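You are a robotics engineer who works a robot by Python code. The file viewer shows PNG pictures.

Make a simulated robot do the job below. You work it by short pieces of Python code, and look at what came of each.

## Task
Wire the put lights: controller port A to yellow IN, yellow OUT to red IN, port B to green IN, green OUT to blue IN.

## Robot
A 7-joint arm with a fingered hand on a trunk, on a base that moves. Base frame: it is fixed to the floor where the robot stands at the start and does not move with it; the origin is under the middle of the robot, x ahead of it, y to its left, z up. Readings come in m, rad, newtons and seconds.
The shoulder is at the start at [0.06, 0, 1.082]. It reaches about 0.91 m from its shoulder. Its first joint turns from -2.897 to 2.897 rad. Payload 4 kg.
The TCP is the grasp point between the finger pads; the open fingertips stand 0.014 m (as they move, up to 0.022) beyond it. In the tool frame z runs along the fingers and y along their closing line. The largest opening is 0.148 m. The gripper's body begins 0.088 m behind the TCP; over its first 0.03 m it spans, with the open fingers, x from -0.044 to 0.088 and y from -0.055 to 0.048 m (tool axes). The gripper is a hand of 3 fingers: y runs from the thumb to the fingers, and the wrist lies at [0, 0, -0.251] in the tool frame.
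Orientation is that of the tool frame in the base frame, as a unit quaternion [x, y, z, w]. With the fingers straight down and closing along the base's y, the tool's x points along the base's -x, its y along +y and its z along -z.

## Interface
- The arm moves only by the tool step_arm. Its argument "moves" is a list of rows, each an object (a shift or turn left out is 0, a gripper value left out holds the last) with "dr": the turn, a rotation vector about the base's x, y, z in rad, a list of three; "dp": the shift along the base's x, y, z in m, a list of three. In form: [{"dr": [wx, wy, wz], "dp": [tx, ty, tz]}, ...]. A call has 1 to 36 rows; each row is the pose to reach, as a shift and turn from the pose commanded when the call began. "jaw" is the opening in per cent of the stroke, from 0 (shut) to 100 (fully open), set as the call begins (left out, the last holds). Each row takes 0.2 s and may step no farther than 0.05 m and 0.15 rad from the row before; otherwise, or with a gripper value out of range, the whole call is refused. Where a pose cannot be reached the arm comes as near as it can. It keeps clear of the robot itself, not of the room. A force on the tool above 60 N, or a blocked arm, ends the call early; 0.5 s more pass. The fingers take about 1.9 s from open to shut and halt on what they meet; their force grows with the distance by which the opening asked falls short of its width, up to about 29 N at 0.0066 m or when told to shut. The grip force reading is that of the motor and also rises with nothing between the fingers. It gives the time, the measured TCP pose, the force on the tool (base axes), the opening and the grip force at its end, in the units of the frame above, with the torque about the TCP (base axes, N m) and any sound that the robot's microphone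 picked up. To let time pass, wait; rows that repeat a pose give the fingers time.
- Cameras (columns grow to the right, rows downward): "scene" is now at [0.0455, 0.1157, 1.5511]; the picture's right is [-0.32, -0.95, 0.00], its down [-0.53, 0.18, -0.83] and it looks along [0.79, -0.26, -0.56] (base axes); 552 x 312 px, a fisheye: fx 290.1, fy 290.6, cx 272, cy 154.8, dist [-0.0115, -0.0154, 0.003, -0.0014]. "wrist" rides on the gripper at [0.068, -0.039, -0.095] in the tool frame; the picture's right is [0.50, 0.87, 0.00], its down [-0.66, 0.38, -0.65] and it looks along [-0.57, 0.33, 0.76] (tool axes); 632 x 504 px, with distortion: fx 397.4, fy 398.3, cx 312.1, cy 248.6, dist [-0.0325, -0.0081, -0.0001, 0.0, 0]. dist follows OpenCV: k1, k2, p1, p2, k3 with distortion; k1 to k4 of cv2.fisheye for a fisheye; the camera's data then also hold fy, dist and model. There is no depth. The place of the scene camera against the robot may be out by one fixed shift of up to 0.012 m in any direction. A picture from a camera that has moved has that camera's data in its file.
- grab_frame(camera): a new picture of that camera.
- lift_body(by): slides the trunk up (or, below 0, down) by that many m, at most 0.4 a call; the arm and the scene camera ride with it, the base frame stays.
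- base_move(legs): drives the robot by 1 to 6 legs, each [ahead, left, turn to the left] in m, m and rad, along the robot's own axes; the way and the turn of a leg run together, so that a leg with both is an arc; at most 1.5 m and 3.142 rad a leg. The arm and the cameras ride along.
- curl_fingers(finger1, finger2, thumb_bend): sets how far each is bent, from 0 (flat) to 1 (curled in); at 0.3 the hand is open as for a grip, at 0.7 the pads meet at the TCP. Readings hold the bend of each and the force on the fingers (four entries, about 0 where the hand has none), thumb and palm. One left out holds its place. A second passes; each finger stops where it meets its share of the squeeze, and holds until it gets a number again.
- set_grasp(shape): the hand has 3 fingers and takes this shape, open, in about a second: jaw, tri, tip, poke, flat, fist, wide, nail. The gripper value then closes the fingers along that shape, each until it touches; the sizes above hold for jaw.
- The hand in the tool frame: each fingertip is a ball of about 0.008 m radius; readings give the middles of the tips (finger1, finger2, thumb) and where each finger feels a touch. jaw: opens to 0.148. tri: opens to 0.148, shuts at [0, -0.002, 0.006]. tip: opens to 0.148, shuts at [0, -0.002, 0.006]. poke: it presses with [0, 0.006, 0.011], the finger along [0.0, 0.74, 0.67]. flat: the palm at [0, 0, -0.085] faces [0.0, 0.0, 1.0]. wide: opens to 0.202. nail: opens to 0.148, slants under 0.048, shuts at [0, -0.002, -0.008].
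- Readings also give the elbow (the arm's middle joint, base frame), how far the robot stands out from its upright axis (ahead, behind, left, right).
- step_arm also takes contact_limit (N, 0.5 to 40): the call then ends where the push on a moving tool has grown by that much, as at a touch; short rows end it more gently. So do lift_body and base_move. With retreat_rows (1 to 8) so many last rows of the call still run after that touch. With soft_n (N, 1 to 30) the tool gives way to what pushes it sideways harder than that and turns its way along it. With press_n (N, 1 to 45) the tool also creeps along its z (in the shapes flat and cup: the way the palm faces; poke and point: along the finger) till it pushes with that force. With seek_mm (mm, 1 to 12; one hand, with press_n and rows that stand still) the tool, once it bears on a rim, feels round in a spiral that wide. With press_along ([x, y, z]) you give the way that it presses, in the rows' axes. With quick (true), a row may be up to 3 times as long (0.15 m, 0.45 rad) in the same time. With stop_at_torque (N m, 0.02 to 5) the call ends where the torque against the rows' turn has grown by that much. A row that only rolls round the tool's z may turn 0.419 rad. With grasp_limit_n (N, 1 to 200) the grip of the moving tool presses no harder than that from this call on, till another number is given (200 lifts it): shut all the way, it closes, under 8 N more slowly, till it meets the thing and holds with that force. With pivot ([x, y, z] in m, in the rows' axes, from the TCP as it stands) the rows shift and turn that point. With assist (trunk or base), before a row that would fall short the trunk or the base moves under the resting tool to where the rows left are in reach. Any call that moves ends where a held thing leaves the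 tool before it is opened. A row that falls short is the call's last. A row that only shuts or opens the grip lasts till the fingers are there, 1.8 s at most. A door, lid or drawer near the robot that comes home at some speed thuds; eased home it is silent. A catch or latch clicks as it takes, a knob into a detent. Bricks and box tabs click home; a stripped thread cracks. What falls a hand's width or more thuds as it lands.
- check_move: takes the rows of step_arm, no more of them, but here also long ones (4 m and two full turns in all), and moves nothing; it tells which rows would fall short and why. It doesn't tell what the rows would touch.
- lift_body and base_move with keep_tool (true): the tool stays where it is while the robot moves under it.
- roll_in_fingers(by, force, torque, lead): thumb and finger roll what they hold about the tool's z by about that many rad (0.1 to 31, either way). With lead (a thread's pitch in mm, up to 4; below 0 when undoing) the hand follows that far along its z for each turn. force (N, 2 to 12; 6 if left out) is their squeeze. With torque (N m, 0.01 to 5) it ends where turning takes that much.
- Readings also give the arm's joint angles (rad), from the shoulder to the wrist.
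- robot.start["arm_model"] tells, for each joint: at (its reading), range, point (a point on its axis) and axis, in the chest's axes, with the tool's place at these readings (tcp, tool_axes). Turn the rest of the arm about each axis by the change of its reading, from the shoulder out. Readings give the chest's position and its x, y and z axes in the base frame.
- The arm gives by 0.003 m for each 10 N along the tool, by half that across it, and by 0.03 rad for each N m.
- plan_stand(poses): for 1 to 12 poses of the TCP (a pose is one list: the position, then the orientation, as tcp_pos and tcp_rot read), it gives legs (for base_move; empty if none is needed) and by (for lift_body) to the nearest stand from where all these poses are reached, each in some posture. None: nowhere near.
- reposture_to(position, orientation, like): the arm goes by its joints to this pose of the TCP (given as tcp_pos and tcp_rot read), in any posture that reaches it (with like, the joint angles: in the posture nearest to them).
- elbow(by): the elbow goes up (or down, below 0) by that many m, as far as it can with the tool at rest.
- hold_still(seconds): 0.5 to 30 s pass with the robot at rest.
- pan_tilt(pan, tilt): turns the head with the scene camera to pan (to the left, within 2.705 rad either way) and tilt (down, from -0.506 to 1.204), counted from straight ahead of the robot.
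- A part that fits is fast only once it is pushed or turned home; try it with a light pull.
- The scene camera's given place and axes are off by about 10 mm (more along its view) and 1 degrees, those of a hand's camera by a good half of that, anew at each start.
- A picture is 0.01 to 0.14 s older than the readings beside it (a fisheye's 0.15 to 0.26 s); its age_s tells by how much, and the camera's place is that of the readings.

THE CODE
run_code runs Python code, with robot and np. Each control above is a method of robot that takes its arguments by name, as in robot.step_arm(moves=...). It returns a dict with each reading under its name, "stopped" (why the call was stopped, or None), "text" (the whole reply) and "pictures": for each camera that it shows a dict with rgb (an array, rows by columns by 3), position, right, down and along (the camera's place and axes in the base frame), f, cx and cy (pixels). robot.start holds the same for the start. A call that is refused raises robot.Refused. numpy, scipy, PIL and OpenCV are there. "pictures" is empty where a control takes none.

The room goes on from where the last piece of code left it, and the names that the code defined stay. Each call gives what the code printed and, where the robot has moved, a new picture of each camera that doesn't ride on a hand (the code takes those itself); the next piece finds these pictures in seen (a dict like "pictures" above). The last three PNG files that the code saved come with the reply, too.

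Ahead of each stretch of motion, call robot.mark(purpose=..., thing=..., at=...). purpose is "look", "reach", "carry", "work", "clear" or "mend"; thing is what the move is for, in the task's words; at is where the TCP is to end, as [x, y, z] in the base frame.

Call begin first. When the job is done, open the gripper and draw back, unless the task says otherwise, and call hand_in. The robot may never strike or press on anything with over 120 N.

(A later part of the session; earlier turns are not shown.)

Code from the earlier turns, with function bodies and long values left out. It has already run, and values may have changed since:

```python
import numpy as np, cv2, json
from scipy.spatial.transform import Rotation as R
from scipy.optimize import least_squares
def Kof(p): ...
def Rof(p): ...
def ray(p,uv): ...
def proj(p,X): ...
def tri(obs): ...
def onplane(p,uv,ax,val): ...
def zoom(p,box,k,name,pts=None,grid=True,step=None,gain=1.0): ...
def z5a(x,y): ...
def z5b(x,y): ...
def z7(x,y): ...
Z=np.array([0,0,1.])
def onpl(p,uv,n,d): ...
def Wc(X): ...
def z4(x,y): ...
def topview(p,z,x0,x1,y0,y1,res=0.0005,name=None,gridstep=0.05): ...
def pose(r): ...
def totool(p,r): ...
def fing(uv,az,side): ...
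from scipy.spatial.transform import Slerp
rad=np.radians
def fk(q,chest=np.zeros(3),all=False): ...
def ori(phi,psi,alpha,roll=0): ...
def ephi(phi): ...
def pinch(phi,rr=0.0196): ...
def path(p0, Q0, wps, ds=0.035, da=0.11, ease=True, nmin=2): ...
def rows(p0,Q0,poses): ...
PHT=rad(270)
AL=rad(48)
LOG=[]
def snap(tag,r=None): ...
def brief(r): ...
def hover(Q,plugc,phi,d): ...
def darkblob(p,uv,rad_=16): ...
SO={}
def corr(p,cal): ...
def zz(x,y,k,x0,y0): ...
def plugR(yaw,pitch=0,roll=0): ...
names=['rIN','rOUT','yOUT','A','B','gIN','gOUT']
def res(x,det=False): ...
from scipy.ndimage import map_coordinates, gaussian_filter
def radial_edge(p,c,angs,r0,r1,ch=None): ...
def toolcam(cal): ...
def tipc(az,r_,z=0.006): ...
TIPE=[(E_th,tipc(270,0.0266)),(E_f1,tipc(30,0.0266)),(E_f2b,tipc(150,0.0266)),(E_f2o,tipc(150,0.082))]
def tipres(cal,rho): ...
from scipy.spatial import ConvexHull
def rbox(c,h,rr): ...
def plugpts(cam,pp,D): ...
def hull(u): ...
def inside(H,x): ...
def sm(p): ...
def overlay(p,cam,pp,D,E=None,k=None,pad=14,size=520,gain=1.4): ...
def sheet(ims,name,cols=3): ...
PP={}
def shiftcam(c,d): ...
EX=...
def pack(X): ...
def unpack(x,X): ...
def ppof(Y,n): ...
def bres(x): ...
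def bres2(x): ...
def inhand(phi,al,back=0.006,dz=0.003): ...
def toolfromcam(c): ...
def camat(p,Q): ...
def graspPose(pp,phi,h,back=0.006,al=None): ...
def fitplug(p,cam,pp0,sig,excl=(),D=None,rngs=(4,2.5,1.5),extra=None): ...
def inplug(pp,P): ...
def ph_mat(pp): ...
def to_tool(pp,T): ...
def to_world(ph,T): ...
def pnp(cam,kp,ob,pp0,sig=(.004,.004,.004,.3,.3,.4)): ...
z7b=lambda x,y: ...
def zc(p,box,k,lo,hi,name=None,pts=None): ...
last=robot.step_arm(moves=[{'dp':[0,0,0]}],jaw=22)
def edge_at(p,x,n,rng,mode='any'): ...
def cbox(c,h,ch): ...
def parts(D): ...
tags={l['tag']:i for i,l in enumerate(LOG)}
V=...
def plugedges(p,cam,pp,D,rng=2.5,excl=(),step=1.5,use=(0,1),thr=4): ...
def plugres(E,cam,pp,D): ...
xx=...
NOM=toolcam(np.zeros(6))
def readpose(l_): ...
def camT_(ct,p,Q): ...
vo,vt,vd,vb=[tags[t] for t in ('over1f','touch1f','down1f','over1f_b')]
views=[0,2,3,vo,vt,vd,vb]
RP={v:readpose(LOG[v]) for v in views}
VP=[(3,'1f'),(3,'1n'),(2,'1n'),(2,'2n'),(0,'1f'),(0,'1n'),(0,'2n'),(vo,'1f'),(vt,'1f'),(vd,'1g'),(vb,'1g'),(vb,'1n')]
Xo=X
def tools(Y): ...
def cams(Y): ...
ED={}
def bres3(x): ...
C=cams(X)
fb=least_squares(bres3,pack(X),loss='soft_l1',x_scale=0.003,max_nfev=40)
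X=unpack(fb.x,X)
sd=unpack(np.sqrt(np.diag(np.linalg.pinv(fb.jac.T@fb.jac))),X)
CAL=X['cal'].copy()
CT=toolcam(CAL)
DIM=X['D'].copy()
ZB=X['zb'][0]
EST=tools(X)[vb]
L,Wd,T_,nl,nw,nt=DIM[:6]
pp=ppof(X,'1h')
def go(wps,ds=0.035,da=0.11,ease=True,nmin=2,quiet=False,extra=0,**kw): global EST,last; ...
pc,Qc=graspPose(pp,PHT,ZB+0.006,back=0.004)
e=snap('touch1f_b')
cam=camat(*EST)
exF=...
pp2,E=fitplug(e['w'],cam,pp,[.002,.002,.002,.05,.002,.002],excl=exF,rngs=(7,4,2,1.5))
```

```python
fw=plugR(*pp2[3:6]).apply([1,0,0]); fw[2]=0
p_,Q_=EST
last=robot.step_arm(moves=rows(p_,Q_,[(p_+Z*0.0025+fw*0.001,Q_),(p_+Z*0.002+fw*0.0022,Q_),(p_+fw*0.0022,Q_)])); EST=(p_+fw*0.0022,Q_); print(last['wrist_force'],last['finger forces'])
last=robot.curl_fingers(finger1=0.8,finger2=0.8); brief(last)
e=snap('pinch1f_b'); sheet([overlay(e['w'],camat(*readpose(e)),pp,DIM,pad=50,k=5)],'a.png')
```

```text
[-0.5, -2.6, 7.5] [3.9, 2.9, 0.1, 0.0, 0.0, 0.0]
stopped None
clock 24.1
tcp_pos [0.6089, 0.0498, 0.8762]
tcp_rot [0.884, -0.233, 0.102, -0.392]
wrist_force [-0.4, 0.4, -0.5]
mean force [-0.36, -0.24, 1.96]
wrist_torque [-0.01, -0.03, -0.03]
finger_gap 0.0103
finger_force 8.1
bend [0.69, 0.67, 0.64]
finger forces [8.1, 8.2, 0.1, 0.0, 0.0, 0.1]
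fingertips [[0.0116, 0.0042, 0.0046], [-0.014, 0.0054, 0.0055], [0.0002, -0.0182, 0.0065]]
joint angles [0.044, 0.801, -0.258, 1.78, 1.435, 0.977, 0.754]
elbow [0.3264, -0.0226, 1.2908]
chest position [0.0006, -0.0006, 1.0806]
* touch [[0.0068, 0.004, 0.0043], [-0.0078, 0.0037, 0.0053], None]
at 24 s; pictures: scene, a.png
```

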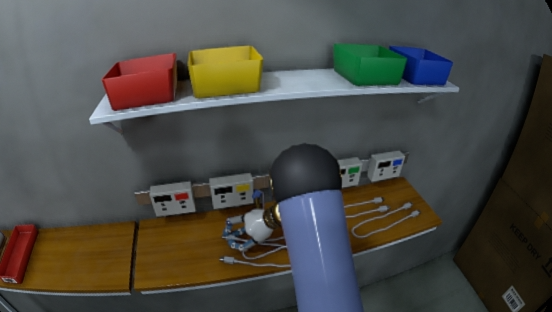

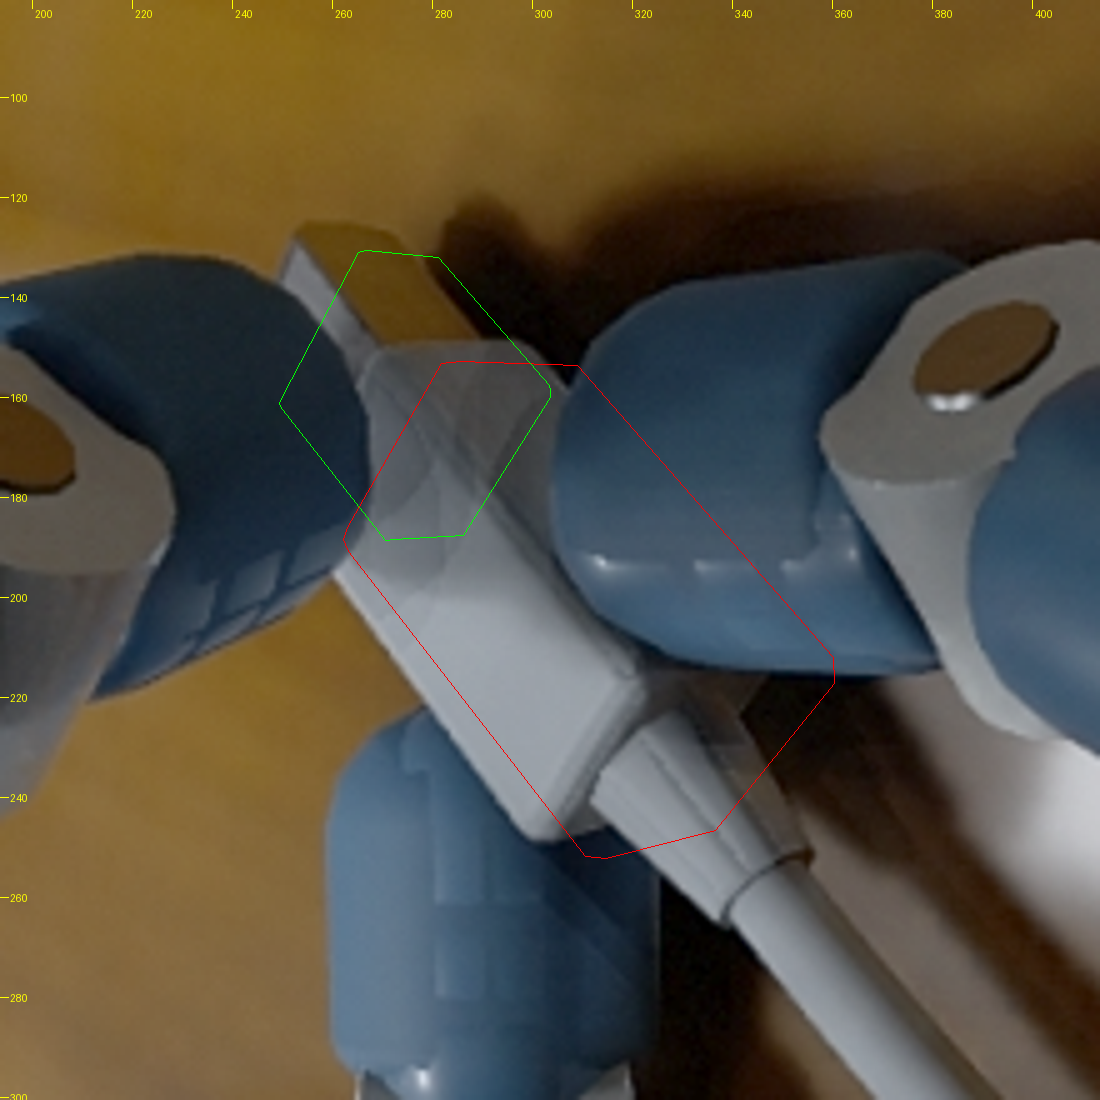

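```python
_sp=np.array([[np.cos(a)*np.cos(b),np.sin(a)*np.cos(b),np.sin(b)] for a in np.linspace(0,2*np.pi,16,endpoint=False) for b in np.linspace(-1.4,1.4,7)])
def fmask(r,which=(0,2),grow=0.0006):
    out=[]
    for i in which:
        t=np.array(r['fingertips'][i]); er=ephi(rad((30,150,270)[i]))
        a=t+er*0.0027; b=t+er*0.013+[0,0,-0.016]; c=t+er*0.033+[0,0,-0.043]
        out.append(hull(proj(CT,np.r_[a+_sp*(0.0106+grow),b+_sp*(0.0115+grow)])))
        out.append(hull(proj(CT,np.r_[b+_sp*0.0125,c+_sp*0.0125])))
    return out
QF=ori(PHT,0,AL)   # tool -> level frame (x forward, y left, z up)
CL=camT_(CT,np.zeros(3),QF)
def inhandfit(e,ph0,sig=(.003,.003,.003,.1,.1,.1),rngs=(6,4,2.5,1.5),excl=(),usetouch=True):
    tc=e['r'].get('touch'); ex=None
    if usetouch and tc and tc[0] and tc[1]:
        tl=QF.apply(np.array(tc[:2])); ex=lambda x: [inplug(x,tl)[:,1].mean()/0.0004]
    ph,E=fitplug(e['w'],CL,ph0,sig,excl=fmask(e['r'])+list(excl),rngs=rngs,extra=ex)
    print('in hand mm',np.round(ph[:3]*1e3,1),'yaw pitch roll',np.round(np.degrees(ph[3:]),1))
    if ex: print('touch in plug',np.round(inplug(ph,tl)*1e3,1).tolist())
    print('tips in plug',np.round(inplug(ph,QF.apply(e['r']['fingertips']))*1e3,1).tolist())
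    im=overlay(e['w'],CL,ph,DIM,E,k=5,pad=22)
    return ph,im
z5=lambda x,y: zz(x,y,5,194,81)
kpR=np.array([[L/2+nl-0.0003,-nw/2+0.0003,nt/2],[L/2-0.0004,-Wd/2+0.0004,-T_/2+0.0004],[-L/2+.0005,-Wd/2+0.0005,T_/2-0.0005],[-L/2+.0004,Wd/2-0.0004,T_/2-0.0004],[L/2+nl-0.0003,-nw/2+0.0003,-nt/2+0.0003]])
ph0=np.r_[QF.apply(np.array([0,0.004,0.005]))+[0.009,0,-0.003],0,0,0]
ph=pnp(CL,kpR,np.array([z5(297,238),z5(525,342),z5(640,678),z5(535,840),z5(388,233)]),ph0); print(ph)
ph,im=inhandfit(e,ph,rngs=(3,2,1.5)); im.save('a.png')
```

```text
pnp res [ 0.7  0.1 -0.5 -1.   0.2 -0.  -0.2  0.4 -0.1  0.5]
[ 0.0097  0.0015 -0.0095 -0.0165  0.0016 -0.1192]
fit n 102 rms 0.33 d mm [-1.19 -1.1   1.77] deg [-1.2 -1.1  5.7] sd [0.23 0.23 0.3  0.47 0.63 1.4 ]
in hand mm [ 8.6  0.4 -7.8] yaw pitch roll [-2.2 -1.  -1.1]
touch in plug [[-7.7, -7.5, 1.9], [-7.3, 7.1, 1.7]]
tips in plug [[-7.5, -12.3, 1.5], [-8.6, 13.3, 0.5], [8.8, -0.6, 16.8]]
at 24 s; pictures: a.png
```

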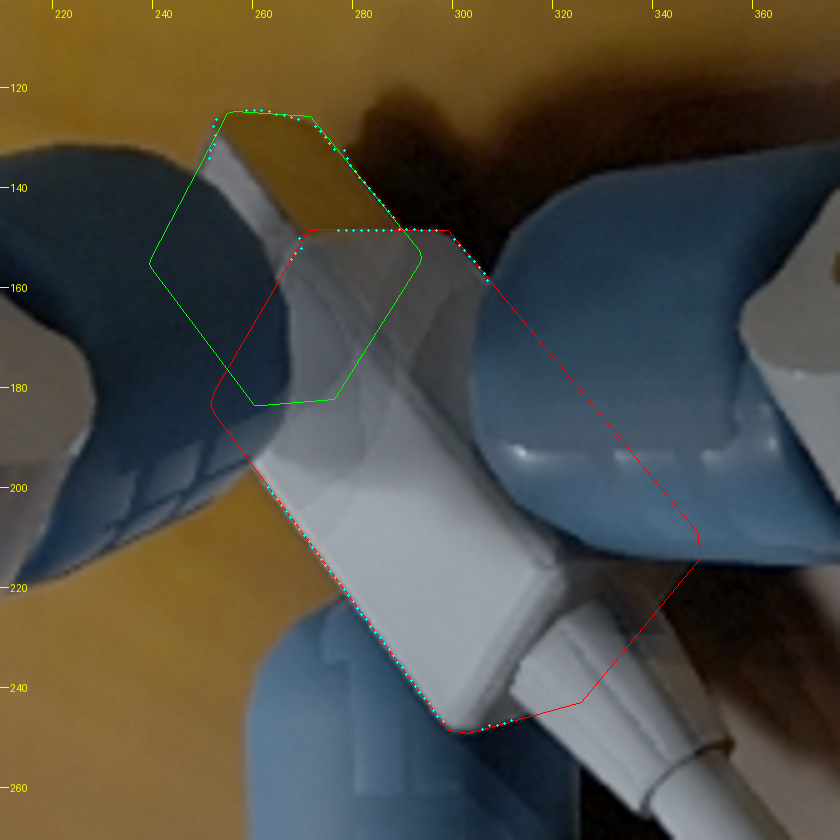

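```python
robot.mark(purpose='mend',thing='cable plug for controller port A',at=[float(v) for v in EST[0]])
last=robot.curl_fingers(finger1=0.635,finger2=0.635); print(last['fingertips'],last['finger forces'],last['stopped'])
go([(EST[0]+Z*0.010,EST[1])],nmin=2,quiet=True)
last=robot.curl_fingers(thumb_bend=0.85); brief(last)
e=snap('curl85'); zoom(e['w'],(0,0,632,504),2,'a.png',step=50,gain=1.3); zoom(e['s'],(205,185,295,255),10,'b.png')
```

```text
[[0.0166, 0.006, 0.0062], [-0.0118, 0.0062, 0.0063], [0.0002, -0.0182, 0.0065]] [1.4, 2.8, 0.0, 0.0, 0.0, 0.0] None
rows 2 read-target mm [-0.6 -0.8 -0.1] deg [-0.27  0.04  0.17] 
stopped None
clock 27.6
tcp_pos [0.6092, 0.0494, 0.8865]
tcp_rot [0.884, -0.233, 0.104, -0.391]
wrist_force [-0.3, -0.3, 1.3]
mean force [0.14, 0.04, 0.1]
wrist_torque [-0.04, 0.01, 0.01]
finger_gap 0.0146
finger_force 0.0
bend [0.63, 0.63, 0.89]
finger forces [0.0, 0.0, 0.0, 0.0, 0.0, 0.0]
fingertips [[0.0174, 0.0091, 0.0052], [-0.0179, 0.0097, 0.0061], [-0.0006, 0.0168, -0.0166]]
joint angles [0.04, 0.778, -0.264, 1.782, 1.419, 0.981, 0.777]
elbow [0.3198, -0.0224, 1.2973]
chest position [0.0006, -0.0006, 1.0806]
at 28 s; pictures: scene, a.png, b.png
```

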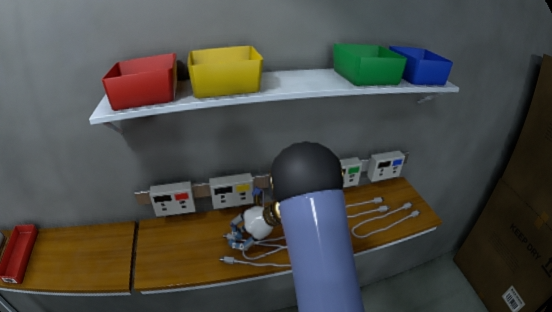

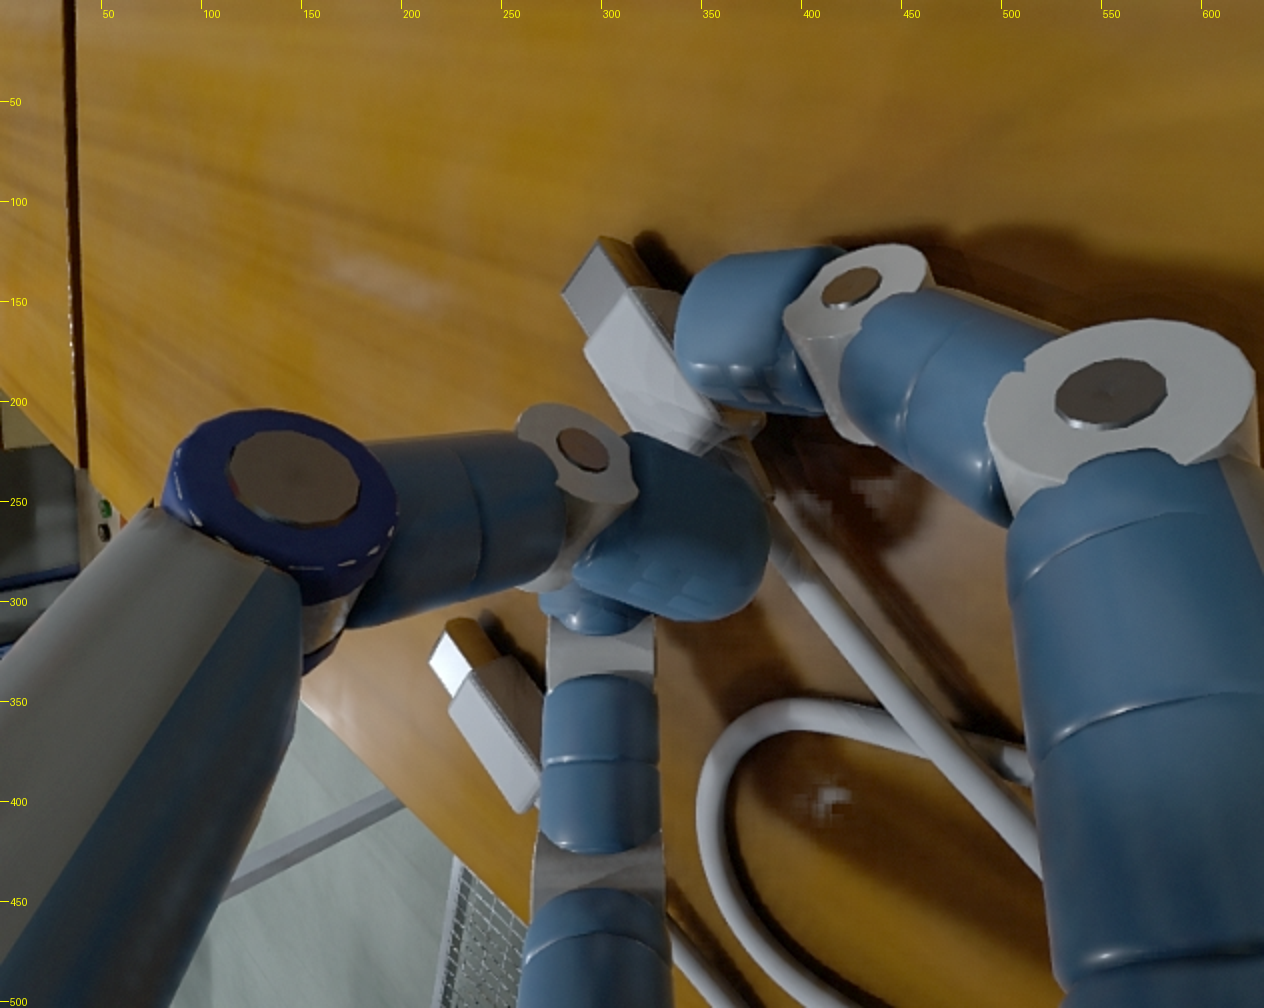

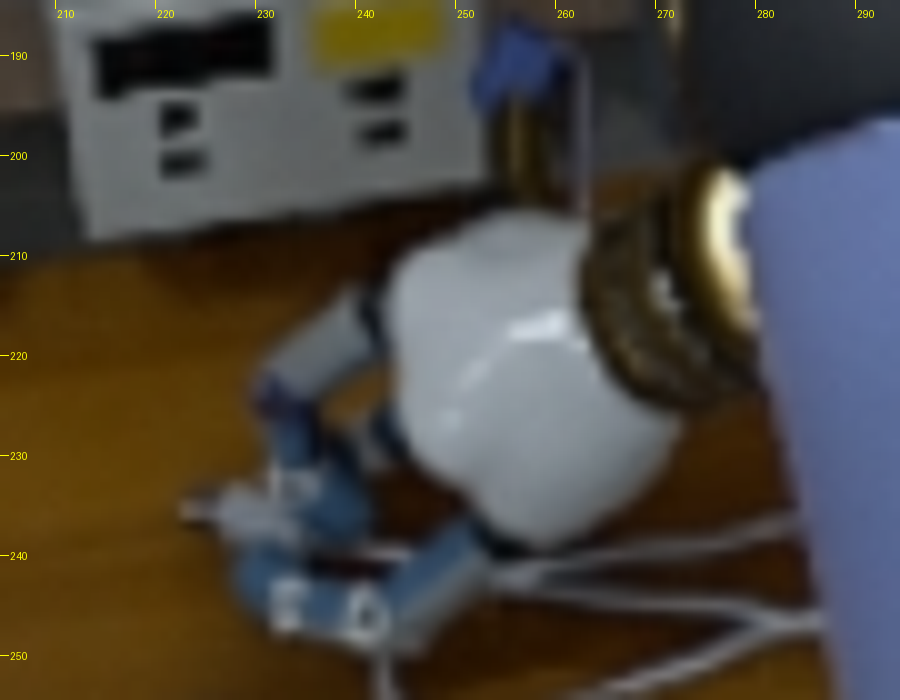

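```python
last=robot.curl_fingers(thumb_bend=1.0); print(last['bend'],last['fingertips'],last['finger forces'])
e=snap('curl100'); zoom(e['w'],(0,0,632,504),2,'a.png',step=50,gain=1.3); zoom(e['s'],(205,185,295,255),10,'b.png')
```

```text
[0.63, 0.63, 1.0] [[0.0174, 0.0091, 0.0052], [-0.0179, 0.0097, 0.0061], [0.0003, 0.0279, -0.0388]] [0.1, 0.0, 0.0, 0.1, 0.0, 0.0]
at 29 s; pictures: scene, a.png, b.png
```

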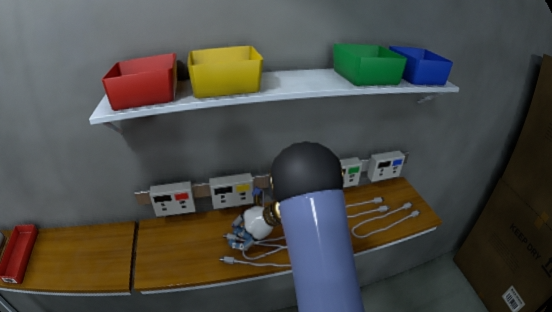

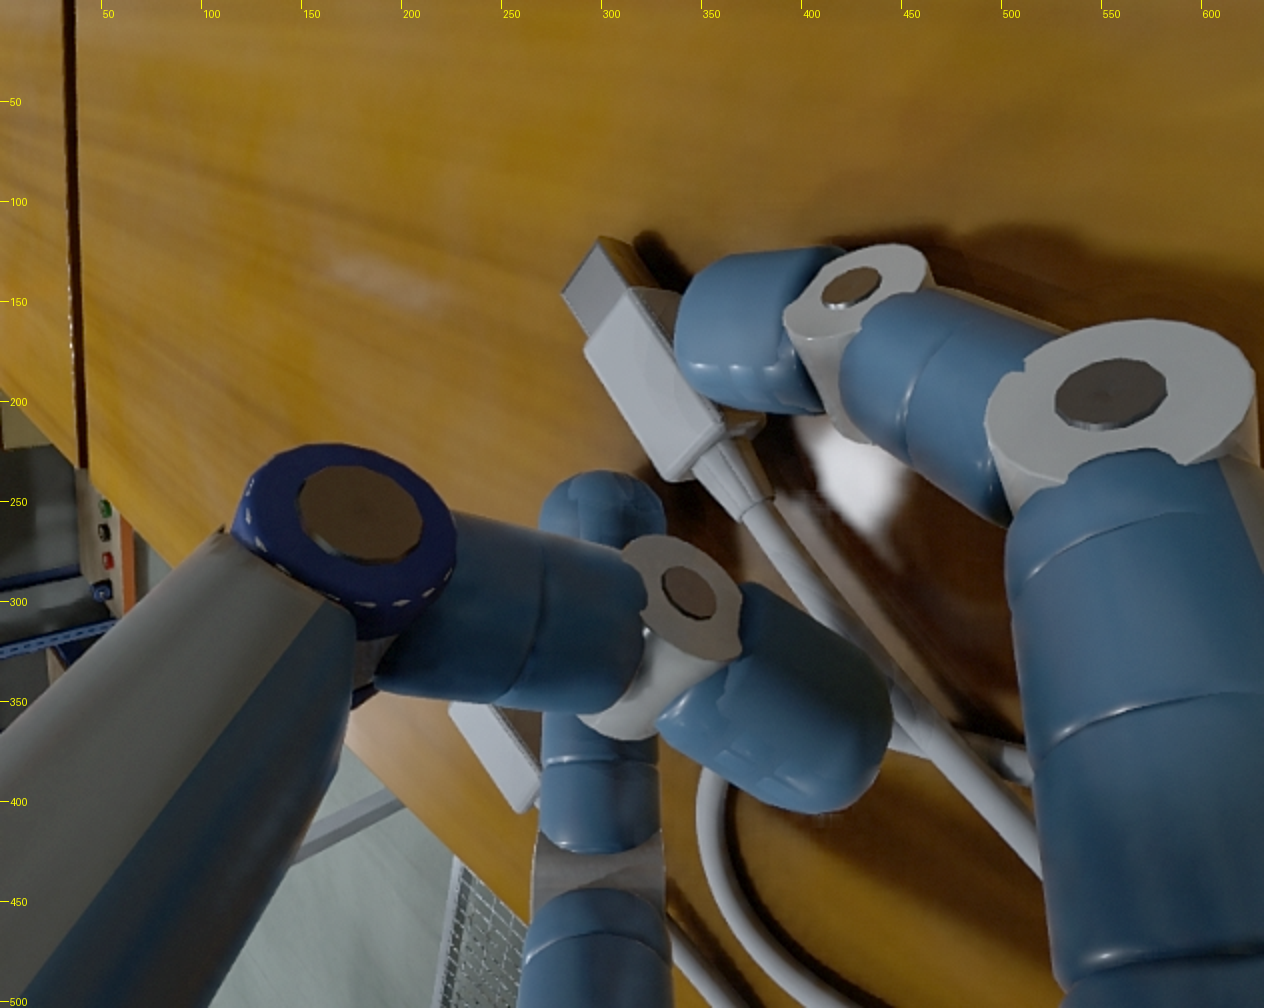

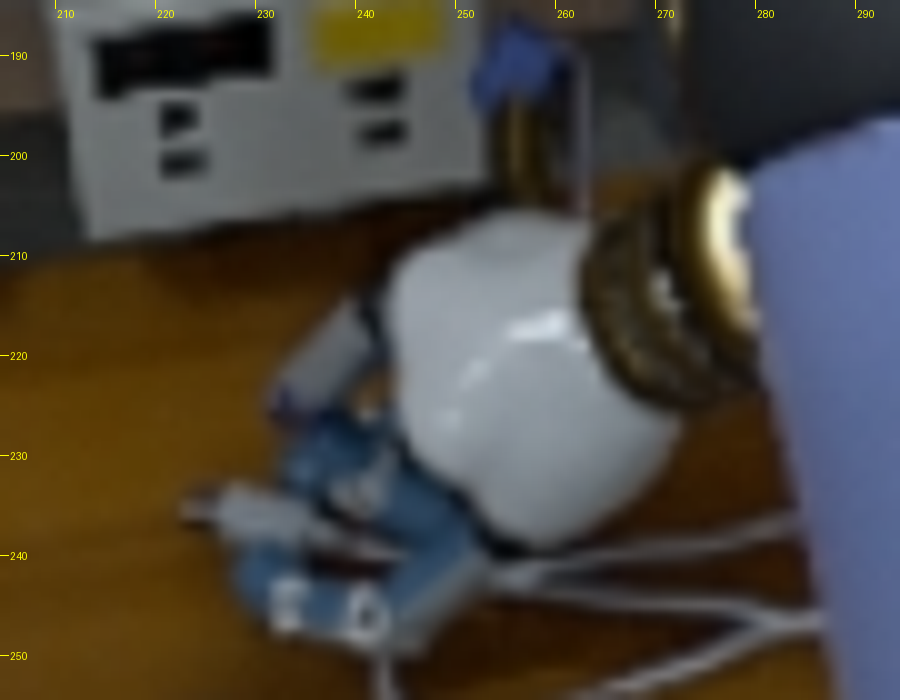

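```python
def fmask(r,which=(0,),grow=0.0006):
    out=[]
    for i in which:
        t=np.array(r['fingertips'][i]); er=ephi(rad((30,150,270)[i]))
        a=t+er*0.0027; b=t+er*0.013+[0,0,-0.016]; c=t+er*0.033+[0,0,-0.043]
        out.append(hull(proj(CT,np.r_[a+_sp*(0.0106+grow),b+_sp*(0.0115+grow)])))
        out.append(hull(proj(CT,np.r_[b+_sp*0.0125,c+_sp*0.0125])))
    out.append(np.array([(0,360),(110,260),(125,228),(165,218),(205,228),(230,254),(305,268),(335,263),(365,285),(410,303),(448,350),(440,400),(400,410),(0,504)],float))
    return out
AL=rad(43); QF=ori(PHT,0,AL); CL=camT_(CT,np.zeros(3),QF)
def benchfit(e,pp0,sig=(.004,.004,.001,.08,.002,.002),rngs=(8,5,3,2,1.5),excl=(),T=None):
    cam=camat(*(T or EST)); p0=pp0.copy(); p0[2]=ZB+DIM[2]/2; p0[4:]=0
    pp,E=fitplug(e['w'],cam,p0,sig,excl=fmask(e['r'])+list(excl),rngs=rngs); print('plug',pp[:3],np.round(np.degrees(pp[3:]),1))
    return pp,overlay(e['w'],cam,pp,DIM,E,k=4,pad=30)
pp,im0=benchfit(e,pp); im0.save('b.png')
def pick(pp,h=0.006,back=0.0055,via=None):
    global last
    zb=pp[2]-DIM[2]/2
    pc,Qc=graspPose(np.r_[pp[:4],0,0],PHT,zb+h,back=back); pa=pc+Z*0.0085
    go((via or [])+[(pa,Qc),(pc,Qc)],ds=0.004,da=0.06,ease=False,quiet=True); print(last['wrist_force'],last['finger forces'],last.get('touch'))
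pick(pp)
e=snap('touch1f_c'); pp2,im1=benchfit(e,pp,sig=(.003,.003,.003,.05,.002,.002))
print('tips',inplug(pp2,EST[0]+EST[1].apply(last['fingertips']))*1e3); im1.save('a.png')
```

```text
fit n 75 rms 0.77 d mm [ 0.95  2.04 -3.05] deg [0.5 0.  0. ] sd [0.12 0.42 0.46 0.36 0.11 0.12]
plug [0.6136 0.0574 0.8631] [60.7  0.   0. ]
rows 4 read-target mm [-0.8 -0.7  4.3] deg [0.12 0.01 0.41] 
[-0.8, 0.6, 13.4] [5.9, 7.5, 0.0, 0.0, 0.0, 0.0] [[0.0164, 0.0114, 0.0129], [-0.0139, 0.0102, 0.0146], None]
fit n 86 rms 0.41 d mm [ -4.81  11.13 -14.65] deg [-6. -0. -0.] sd [0.09 0.27 0.33 0.33 0.11 0.11]
plug [0.6088 0.0685 0.8515] [54.7 -0.  -0. ]
tips [[-11.7726 -28.9306  13.48  ]
 [-15.6365   5.4538  12.8526]
 [-58.3754 -15.9499  30.0607]]
at 30 s; pictures: scene, b.png, a.png
```

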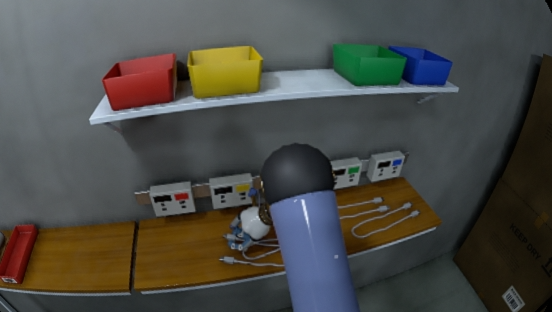

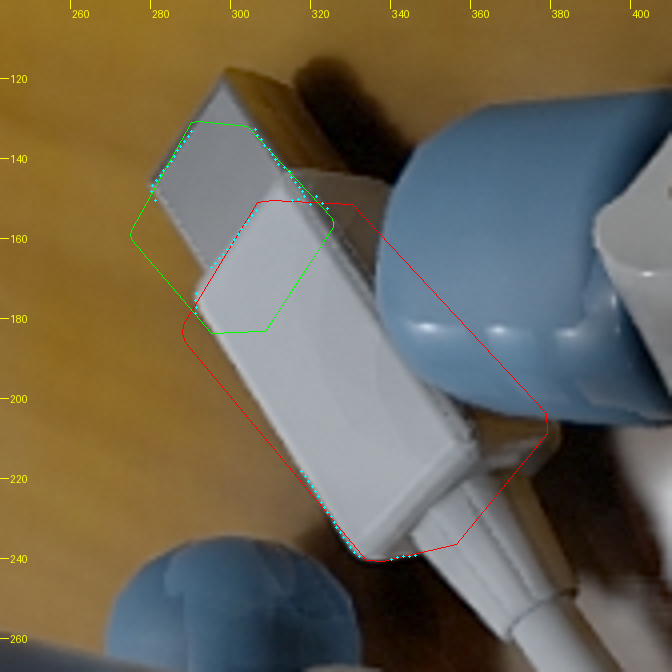

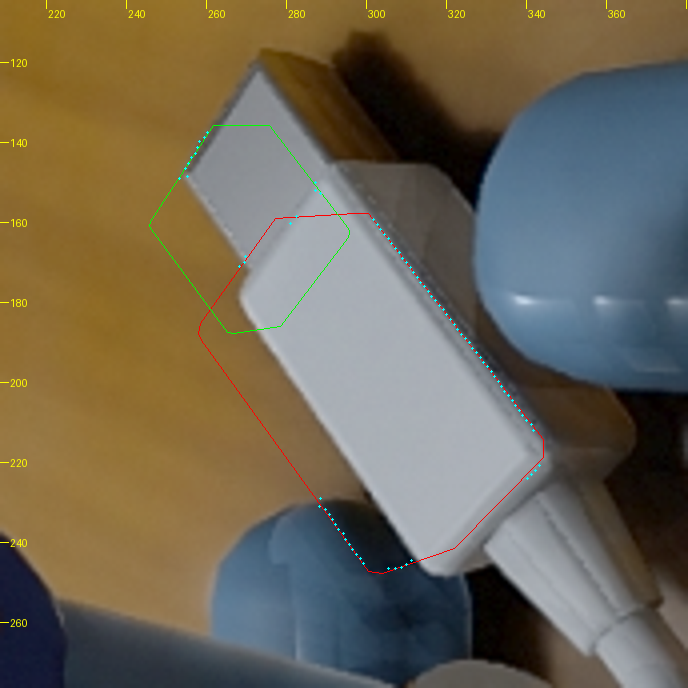

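```python
def coarse(p,cam,pp0,span,excl=(),n=2500,seed=0,D=None):
    # random search + refinement on edge strength along the model's outline
    D=DIM if D is None else D
    U=plugpts(cam,pp0,D); HI=[ConvexHull(u).vertices for u in U]; H=[u[i] for u,i in zip(U,HI)]; PT_=parts(D); A=[];B=[]
    back=plugR(*pp0[3:6]).inv().apply(cam['position']-pp0[:3])[0]<D[0]/2
    for k in (0,1):
        for a,b in zip(HI[k],np.roll(HI[k],-1)):
            ln=np.linalg.norm(U[k][a]-U[k][b])
            if ln<7: continue
            for t in np.arange(2,ln-1,3)/ln:
                x=U[k][a]+t*(U[k][b]-U[k][a])
                if (k==1 and inside(H[0],x)>-1) or (k==0 and not back and inside(H[1],x)>-1) or inside(H[2],x)>-1: continue
                A.append(PT_[k][a]+t*(PT_[k][b]-PT_[k][a])); B.append(A[-1]+0.02*(PT_[k][b]-PT_[k][a]))
    A=np.array(A);B=np.array(B); mask=np.ones((504,632),np.uint8)
    for E_ in excl: cv2.fillPoly(mask,[np.array(E_).astype(np.int32)],0)
    def mk(sg):
        S=[gaussian_filter(p['rgb'][...,i].astype(float),sg) for i in range(3)]
        return np.array([np.gradient(c,axis=1) for c in S])*sg,np.array([np.gradient(c,axis=0) for c in S])*sg
    Rc=Rof(cam)
    def pj(P):
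        c=(P-cam['position'])@Rc; x=c[...,:2]/c[...,2:]; r2=(x**2).sum(-1,keepdims=True); x=x*(1+cam['dist'][0]*r2+cam['dist'][1]*r2**2)
        return x*[cam['f'],cam['fy']]+[cam['cx'],cam['cy']]
    def score(Xs,G):
        Rm=R.from_euler('ZYX',Xs[:,3:6]).as_matrix(); a=pj(np.einsum('nij,kj->nki',Rm,A)+Xs[:,None,:3]); b=pj(np.einsum('nij,kj->nki',Rm,B)+Xs[:,None,:3])
        d=b-a; d/=np.linalg.norm(d,axis=-1,keepdims=True); ix=np.clip(np.round(a[...,0]).astype(int),0,631); iy=np.clip(np.round(a[...,1]).astype(int),0,503)
        gn=np.linalg.norm(G[0][:,iy,ix]*d[...,1]-G[1][:,iy,ix]*d[...,0],axis=0); gt=np.linalg.norm(G[0][:,iy,ix]*d[...,0]+G[1][:,iy,ix]*d[...,1],axis=0)
        return (np.sqrt(np.clip(gn-gt,0,25))*mask[iy,ix]).mean(1)
    rg=np.random.default_rng(seed); span=np.array(span,float); Xs=pp0+rg.uniform(-1,1,(n*4,6))*span; sc=1.0
    for sg in (3,2.5,2,1.5,1.2,1.0):
        G=mk(sg); s_=score(Xs,G); top=Xs[np.argsort(-s_)[:40]]; sc*=0.55
        Xs=np.clip(np.r_[top,np.repeat(top,n//40,0)+rg.normal(0,1,(n//40*40,6))*span*sc*0.3],pp0-span*1.3,pp0+span*1.3)
    s_=score(Xs,G); print('coarse score',round(s_.max(),2)); return Xs[np.argmax(s_)]
def benchfit(e,pp0,span=(.008,.008,.0015,.25,0,0),sig=(.004,.004,.002,.08,.002,.002),excl=(),T=None,k=4):
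    cam=camat(*(T or readpose(e))); p0=pp0.copy(); p0[2]=ZB+DIM[2]/2; p0[4:]=0; ex=fmask(e['r'])+list(excl)
    p1=coarse(e['w'],cam,p0,span,ex); p1b=p1.copy()
    pp,E=fitplug(e['w'],cam,p1,sig,excl=ex,rngs=(2.5,2,1.5)); print('plug',pp[:3],np.round(np.degrees(pp[3:]),1))
    return pp,overlay(e['w'],cam,pp,DIM,E,k=k,pad=30)
ppa,im0=benchfit(LOG[-2],pp); pp2,im1=benchfit(e,ppa); T=readpose(e)
print('tips',inplug(pp2,T[0]+T[1].apply(last['fingertips']))*1e3); sheet([im0,im1],'a.png')
```

```text
coarse score 3.0
fit n 144 rms 0.43 d mm [-0.15  0.29 -0.15] deg [-0.6  0.   0. ] sd [0.07 0.32 0.34 0.22 0.12 0.11]
plug [0.6154 0.0536 0.8674] [52.7  0.   0. ]
coarse score 3.16
fit n 161 rms 0.58 d mm [ 0.   -0.    0.09] deg [-0.1  0.1 -0. ] sd [0.08 0.22 0.25 0.24 0.19 0.11]
plug [0.6143 0.0541 0.8656] [53.3  0.1 -0. ]
tips [[ -4.0939 -16.1642   3.121 ]
 [ -9.0183  18.0838   2.4642]
 [-51.1697  -4.6338  19.4353]]
at 30 s; pictures: a.png
```

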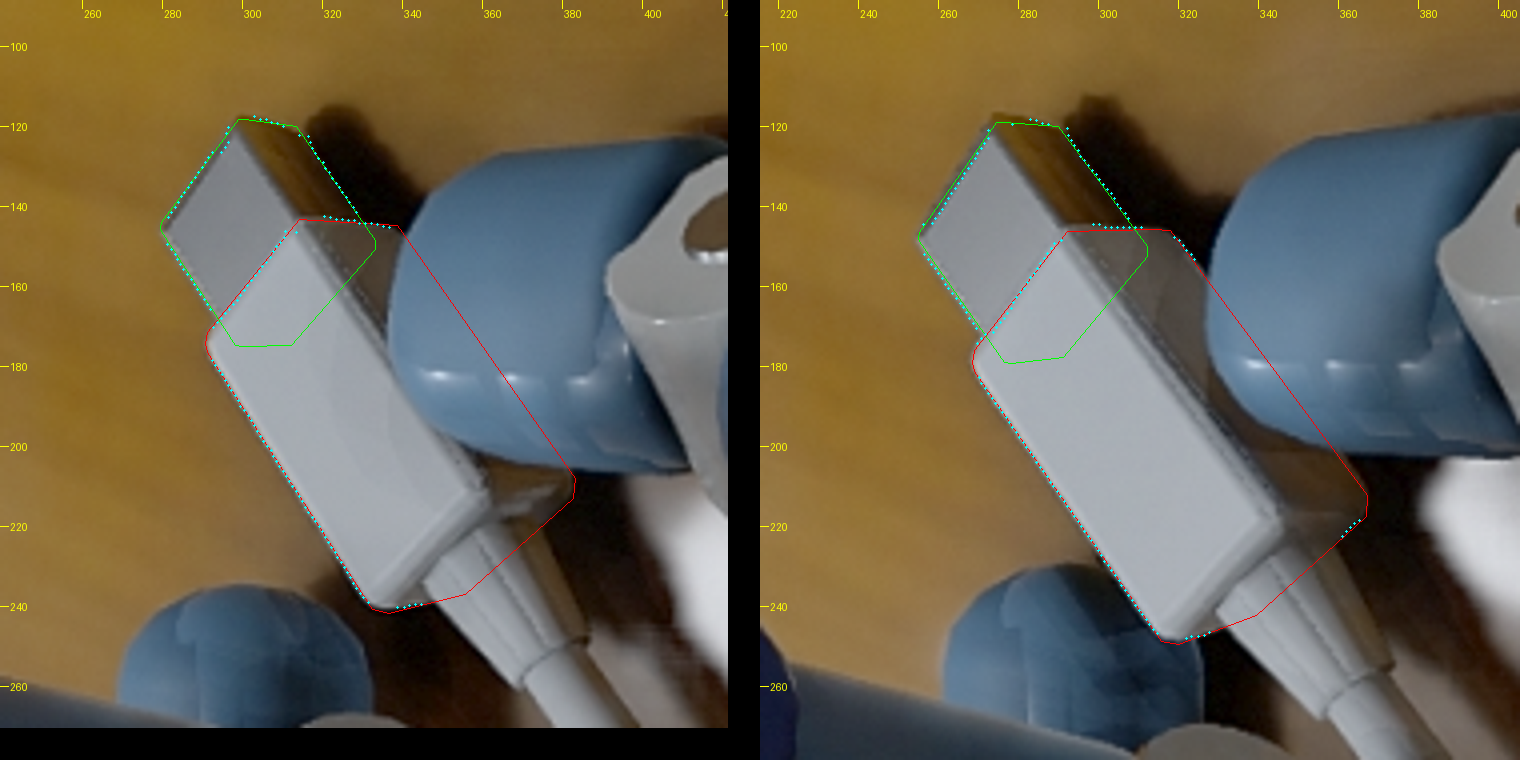

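```python
pp=(ppa+pp2)/2; off=EST[0]-readpose(e)[0]; print(off); pp[:2]+=off[:2]; pp[2]=ZB+DIM[2]/2
robot.mark(purpose='reach',thing='cable plug for controller port A',at=[float(v) for v in graspPose(pp,PHT,ZB+0.009,back=0.0055)[0]])
pc,Qc=graspPose(np.r_[pp[:4],0,0],PHT,ZB+0.0065,back=0.0052)
p_,Q_=EST; Qh=Slerp([0,1],R.concatenate([Q_,Qc]))
last=robot.step_arm(moves=rows(p_,Q_,[(p_+Z*0.007,Qh(0.1)),((p_+pc)/2+Z*0.008,Qh(0.6)),(pc+Z*0.005,Qc),(pc,Qc)])); EST=(pc,Qc); print(last['wrist_force'],last['finger forces'])
e=snap('touch1f_d'); pp2,im1=benchfit(e,pp); T=readpose(e)
tp=inplug(pp2,T[0]+T[1].apply(last['fingertips'])); print('tips',tp*1e3); im1.save('b.png')
if abs(tp[:2,1].mean())<0.0012 and -0.012<tp[:2,0].mean()<-0.007:
    last=robot.curl_fingers(finger1=0.8,finger2=0.8); brief(last); e=snap('pinch1f_d')
    ph=coarse(e['w'],CL,np.array([0.0086,0,-0.008,0,0,0]),(.004,.002,.004,.12,.15,.12),fmask(last)); ph,im=inhandfit(e,ph,rngs=(2.5,2,1.5)); im.save('a.png')
```

```text
[ 0.0009  0.0011 -0.0037]
[0.5, 0.4, -0.1] [0.0, 0.0, 0.0, 0.0, 0.1, 0.0]
coarse score 3.45
fit n 164 rms 0.54 d mm [ 0.11 -0.66  0.87] deg [-0.1  0.3 -0. ] sd [0.08 0.23 0.29 0.33 0.41 0.11]
plug [0.614  0.0547 0.866 ] [54.   0.3 -0. ]
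tips [[ -7.4152 -18.0789   5.1566]
 [ -8.1522  19.7137   5.4175]
 [-51.8622  -1.0589  25.5722]]
stopped None
clock 32.4
tcp_pos [0.6108, 0.0506, 0.8821]
tcp_rot [0.887, -0.278, 0.109, -0.351]
wrist_force [-0.2, 0.3, 0.2]
mean force [-0.04, -0.02, 0.09]
wrist_torque [-0.01, 0.0, -0.02]
finger_gap 0.035
finger_force 13.5
bend [0.7, 0.7, 1.0]
finger forces [13.4, 13.4, 0.1, 0.0, 0.0, 0.0]
fingertips [[0.0123, 0.0041, 0.002], [-0.013, -0.0009, 0.0032], [-0.0002, 0.0281, -0.0396]]
joint angles [-0.021, 0.74, -0.281, 1.822, 1.424, 0.862, 0.869]
elbow [0.312, -0.0067, 1.3076]
chest position [0.0003, 0.0003, 1.0815]
* touch [[0.0065, 0.0024, 0.0018], [-0.008, 0.0007, 0.0018], None]
coarse score 3.05
fit n 151 rms 0.47 d mm [-0.8  -0.76  1.63] deg [0.9 3.4 0.1] sd [0.22 0.25 0.35 0.4  0.46 1.1 ]
in hand mm [ 6.4 -0.6 -7.6] yaw pitch roll [-7.   0.6  6.2]
touch in plug [[-6.2, -6.2, 5.3], [-6.8, 8.4, 4.9]]
tips in plug [[-6.6, -12.2, 4.6], [-5.3, 13.6, 4.4], [-53.9, -3.9, 17.4]]
at 32 s; pictures: scene, b.png, a.png
```

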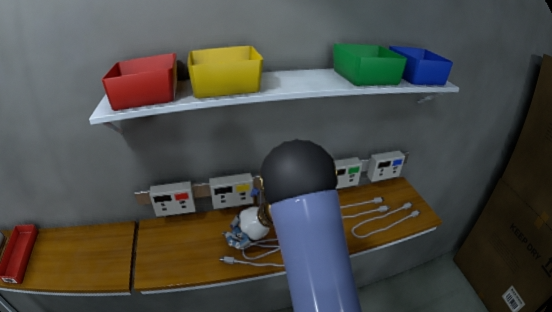

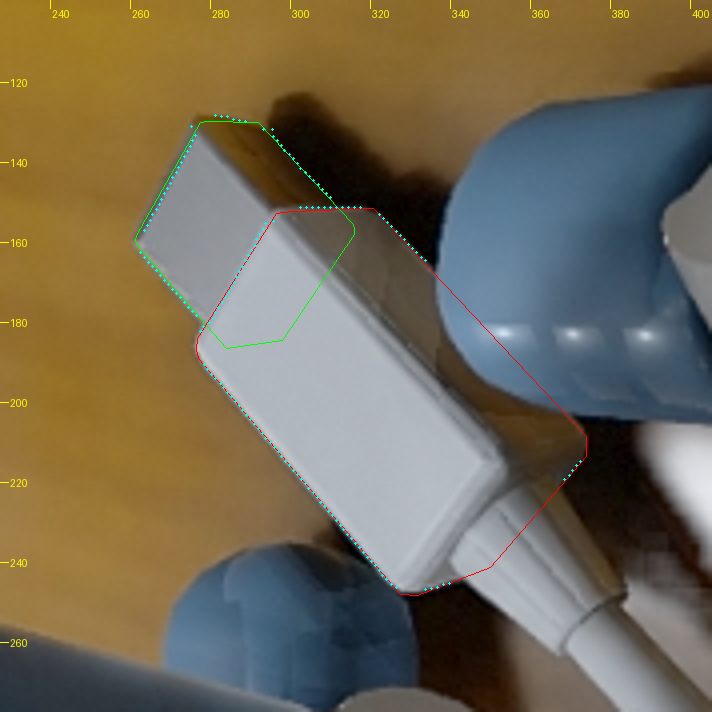

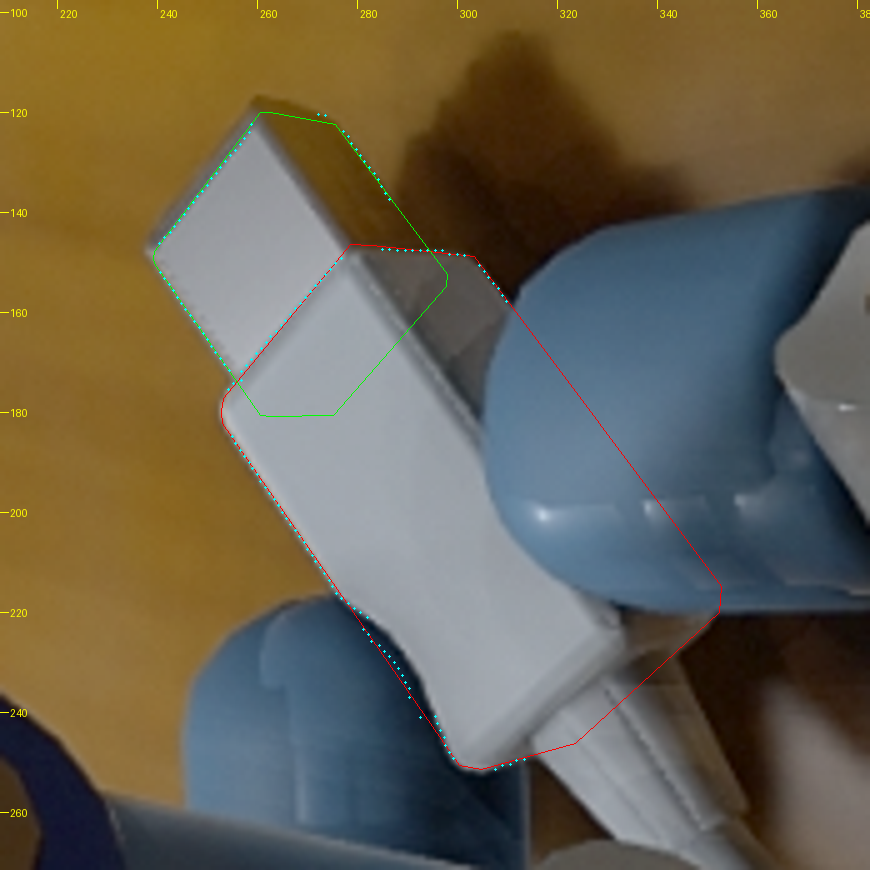

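```python
robot.mark(purpose='mend',thing='cable plug for controller port A',at=[float(v) for v in EST[0]-Z*0.004])
last=robot.curl_fingers(finger1=0.64,finger2=0.64); print(last['fingertips'],last['finger forces'],last['stopped'])
e=snap('open1f_e'); pp2,im1=benchfit(e,pp); T=readpose(e)
tp=inplug(pp2,T[0]+T[1].apply(last['fingertips'])); print('tips',tp*1e3); im1.save('a.png'); print(T[0],EST[0])
```

```text
[[0.0167, 0.0103, 0.0059], [-0.0166, 0.0091, 0.0062], [-0.0002, 0.0281, -0.0396]] [0.0, 0.1, 0.0, 0.0, 0.0, 0.0] None
coarse score 3.33
fit n 166 rms 0.63 d mm [ 0.08 -0.08  0.29] deg [-0.3  0.3  0. ] sd [0.09 0.24 0.29 0.37 0.44 0.11]
plug [0.6128 0.0572 0.8664] [53.1  0.3  0. ]
tips [[ -8.6018 -18.6323   4.4497]
 [ -8.7823  14.684    5.0946]
 [-53.4194  -3.437   25.263 ]]
[0.6108 0.0515 0.8823] [0.6121 0.0501 0.8769]
at 34 s; pictures: scene, a.png
```

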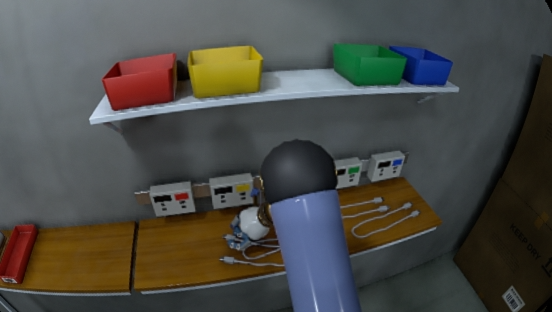

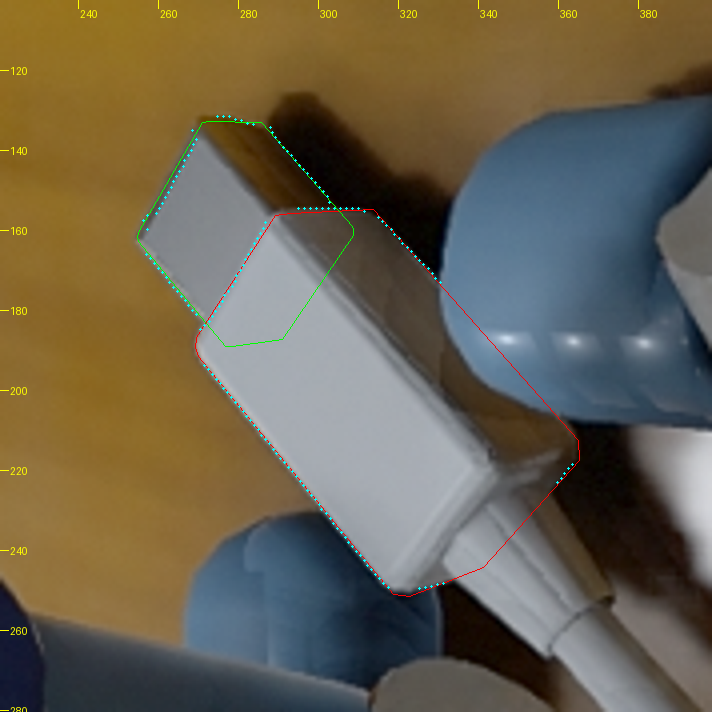

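```python
EST=T
lf=plugR(pp2[3]).apply([0,1,0]); fw=plugR(pp2[3]).apply([1,0,0])
p1=EST[0]+lf*0.0019-fw*0.0003
go([(p1-Z*0.0008,EST[1]),(p1-Z*0.008,EST[1])],ds=0.002,ease=False,contact_limit=5,quiet=True); print(last['wrist_force'],last['finger forces'])
e=snap('touch1f_f'); pp2,im1=benchfit(e,pp2); T=readpose(e)
tp=inplug(pp2,T[0]+T[1].apply(last['fingertips'])); print('tips',tp*1e3); im1.save('b.png'); print(T[0],EST[0])
def closefit(tag):
    global last,e,ph
    last=robot.curl_fingers(finger1=0.8,finger2=0.8); print(last['wrist_force'],last['finger forces'],last['fingertips'],last.get('touch')); e=snap(tag)
    ph=coarse(e['w'],CL,np.array([0.008,0,-0.007,0,0,0]),(.004,.002,.004,.12,.15,.12),fmask(last)); ph,im=inhandfit(e,ph,rngs=(2.5,2,1.5)); im.save('a.png')
if abs(tp[:2,1].mean())<0.0012 and -0.012<tp[:2,0].mean()<-0.007 and last['wrist_force'][2]>2.5: closefit('pinch1f_f')
```

```text
rows 5 read-target mm [-0.6 -2.5  6. ] deg [ 0.22 -0.1   0.09] stopped in row 5: the force on the tool changed by as much as was aske
[0.1, 1.7, 7.3] [3.1, 4.4, 0.0, 0.0, 0.0, 0.0]
coarse score 3.15
fit n 162 rms 0.41 d mm [ 0.06 -0.28  0.32] deg [-0.3  0.   0. ] sd [0.06 0.26 0.28 0.21 0.11 0.11]
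plug [0.6131 0.0553 0.8661] [53.1  0.   0. ]
tips [[ -8.1089 -15.1573   3.1756]
 [ -8.045   15.8687   2.8893]
 [-52.4311  -1.1814  21.8482]]
[0.609  0.0505 0.8801] [0.6091 0.0524 0.8801]
[0.0, 0.3, -0.1] [7.1, 7.1, 0.0, 0.0, 0.1, 0.0] [[0.0147, 0.0057, 0.0052], [-0.0108, 0.0031, 0.0045], [-0.0002, 0.0281, -0.0374]] [[0.0087, 0.005, 0.006], [-0.006, 0.0041, 0.0046], None]
coarse score 3.52
fit n 166 rms 0.27 d mm [-0.04 -0.04 -0.05] deg [-0.3 -0.8  1.1] sd [0.21 0.22 0.33 0.33 0.44 0.89]
in hand mm [  9.4  -1.2 -10. ] yaw pitch roll [-1.9 -1.3  9. ]
touch in plug [[-8.7, -7.3, 3.6], [-9.4, 7.5, 2.9]]
tips in plug [[-9.5, -13.2, 4.6], [-8.9, 12.3, 2.9], [-55.1, 2.6, 19.3]]
at 36 s; pictures: scene, b.png, a.png
```

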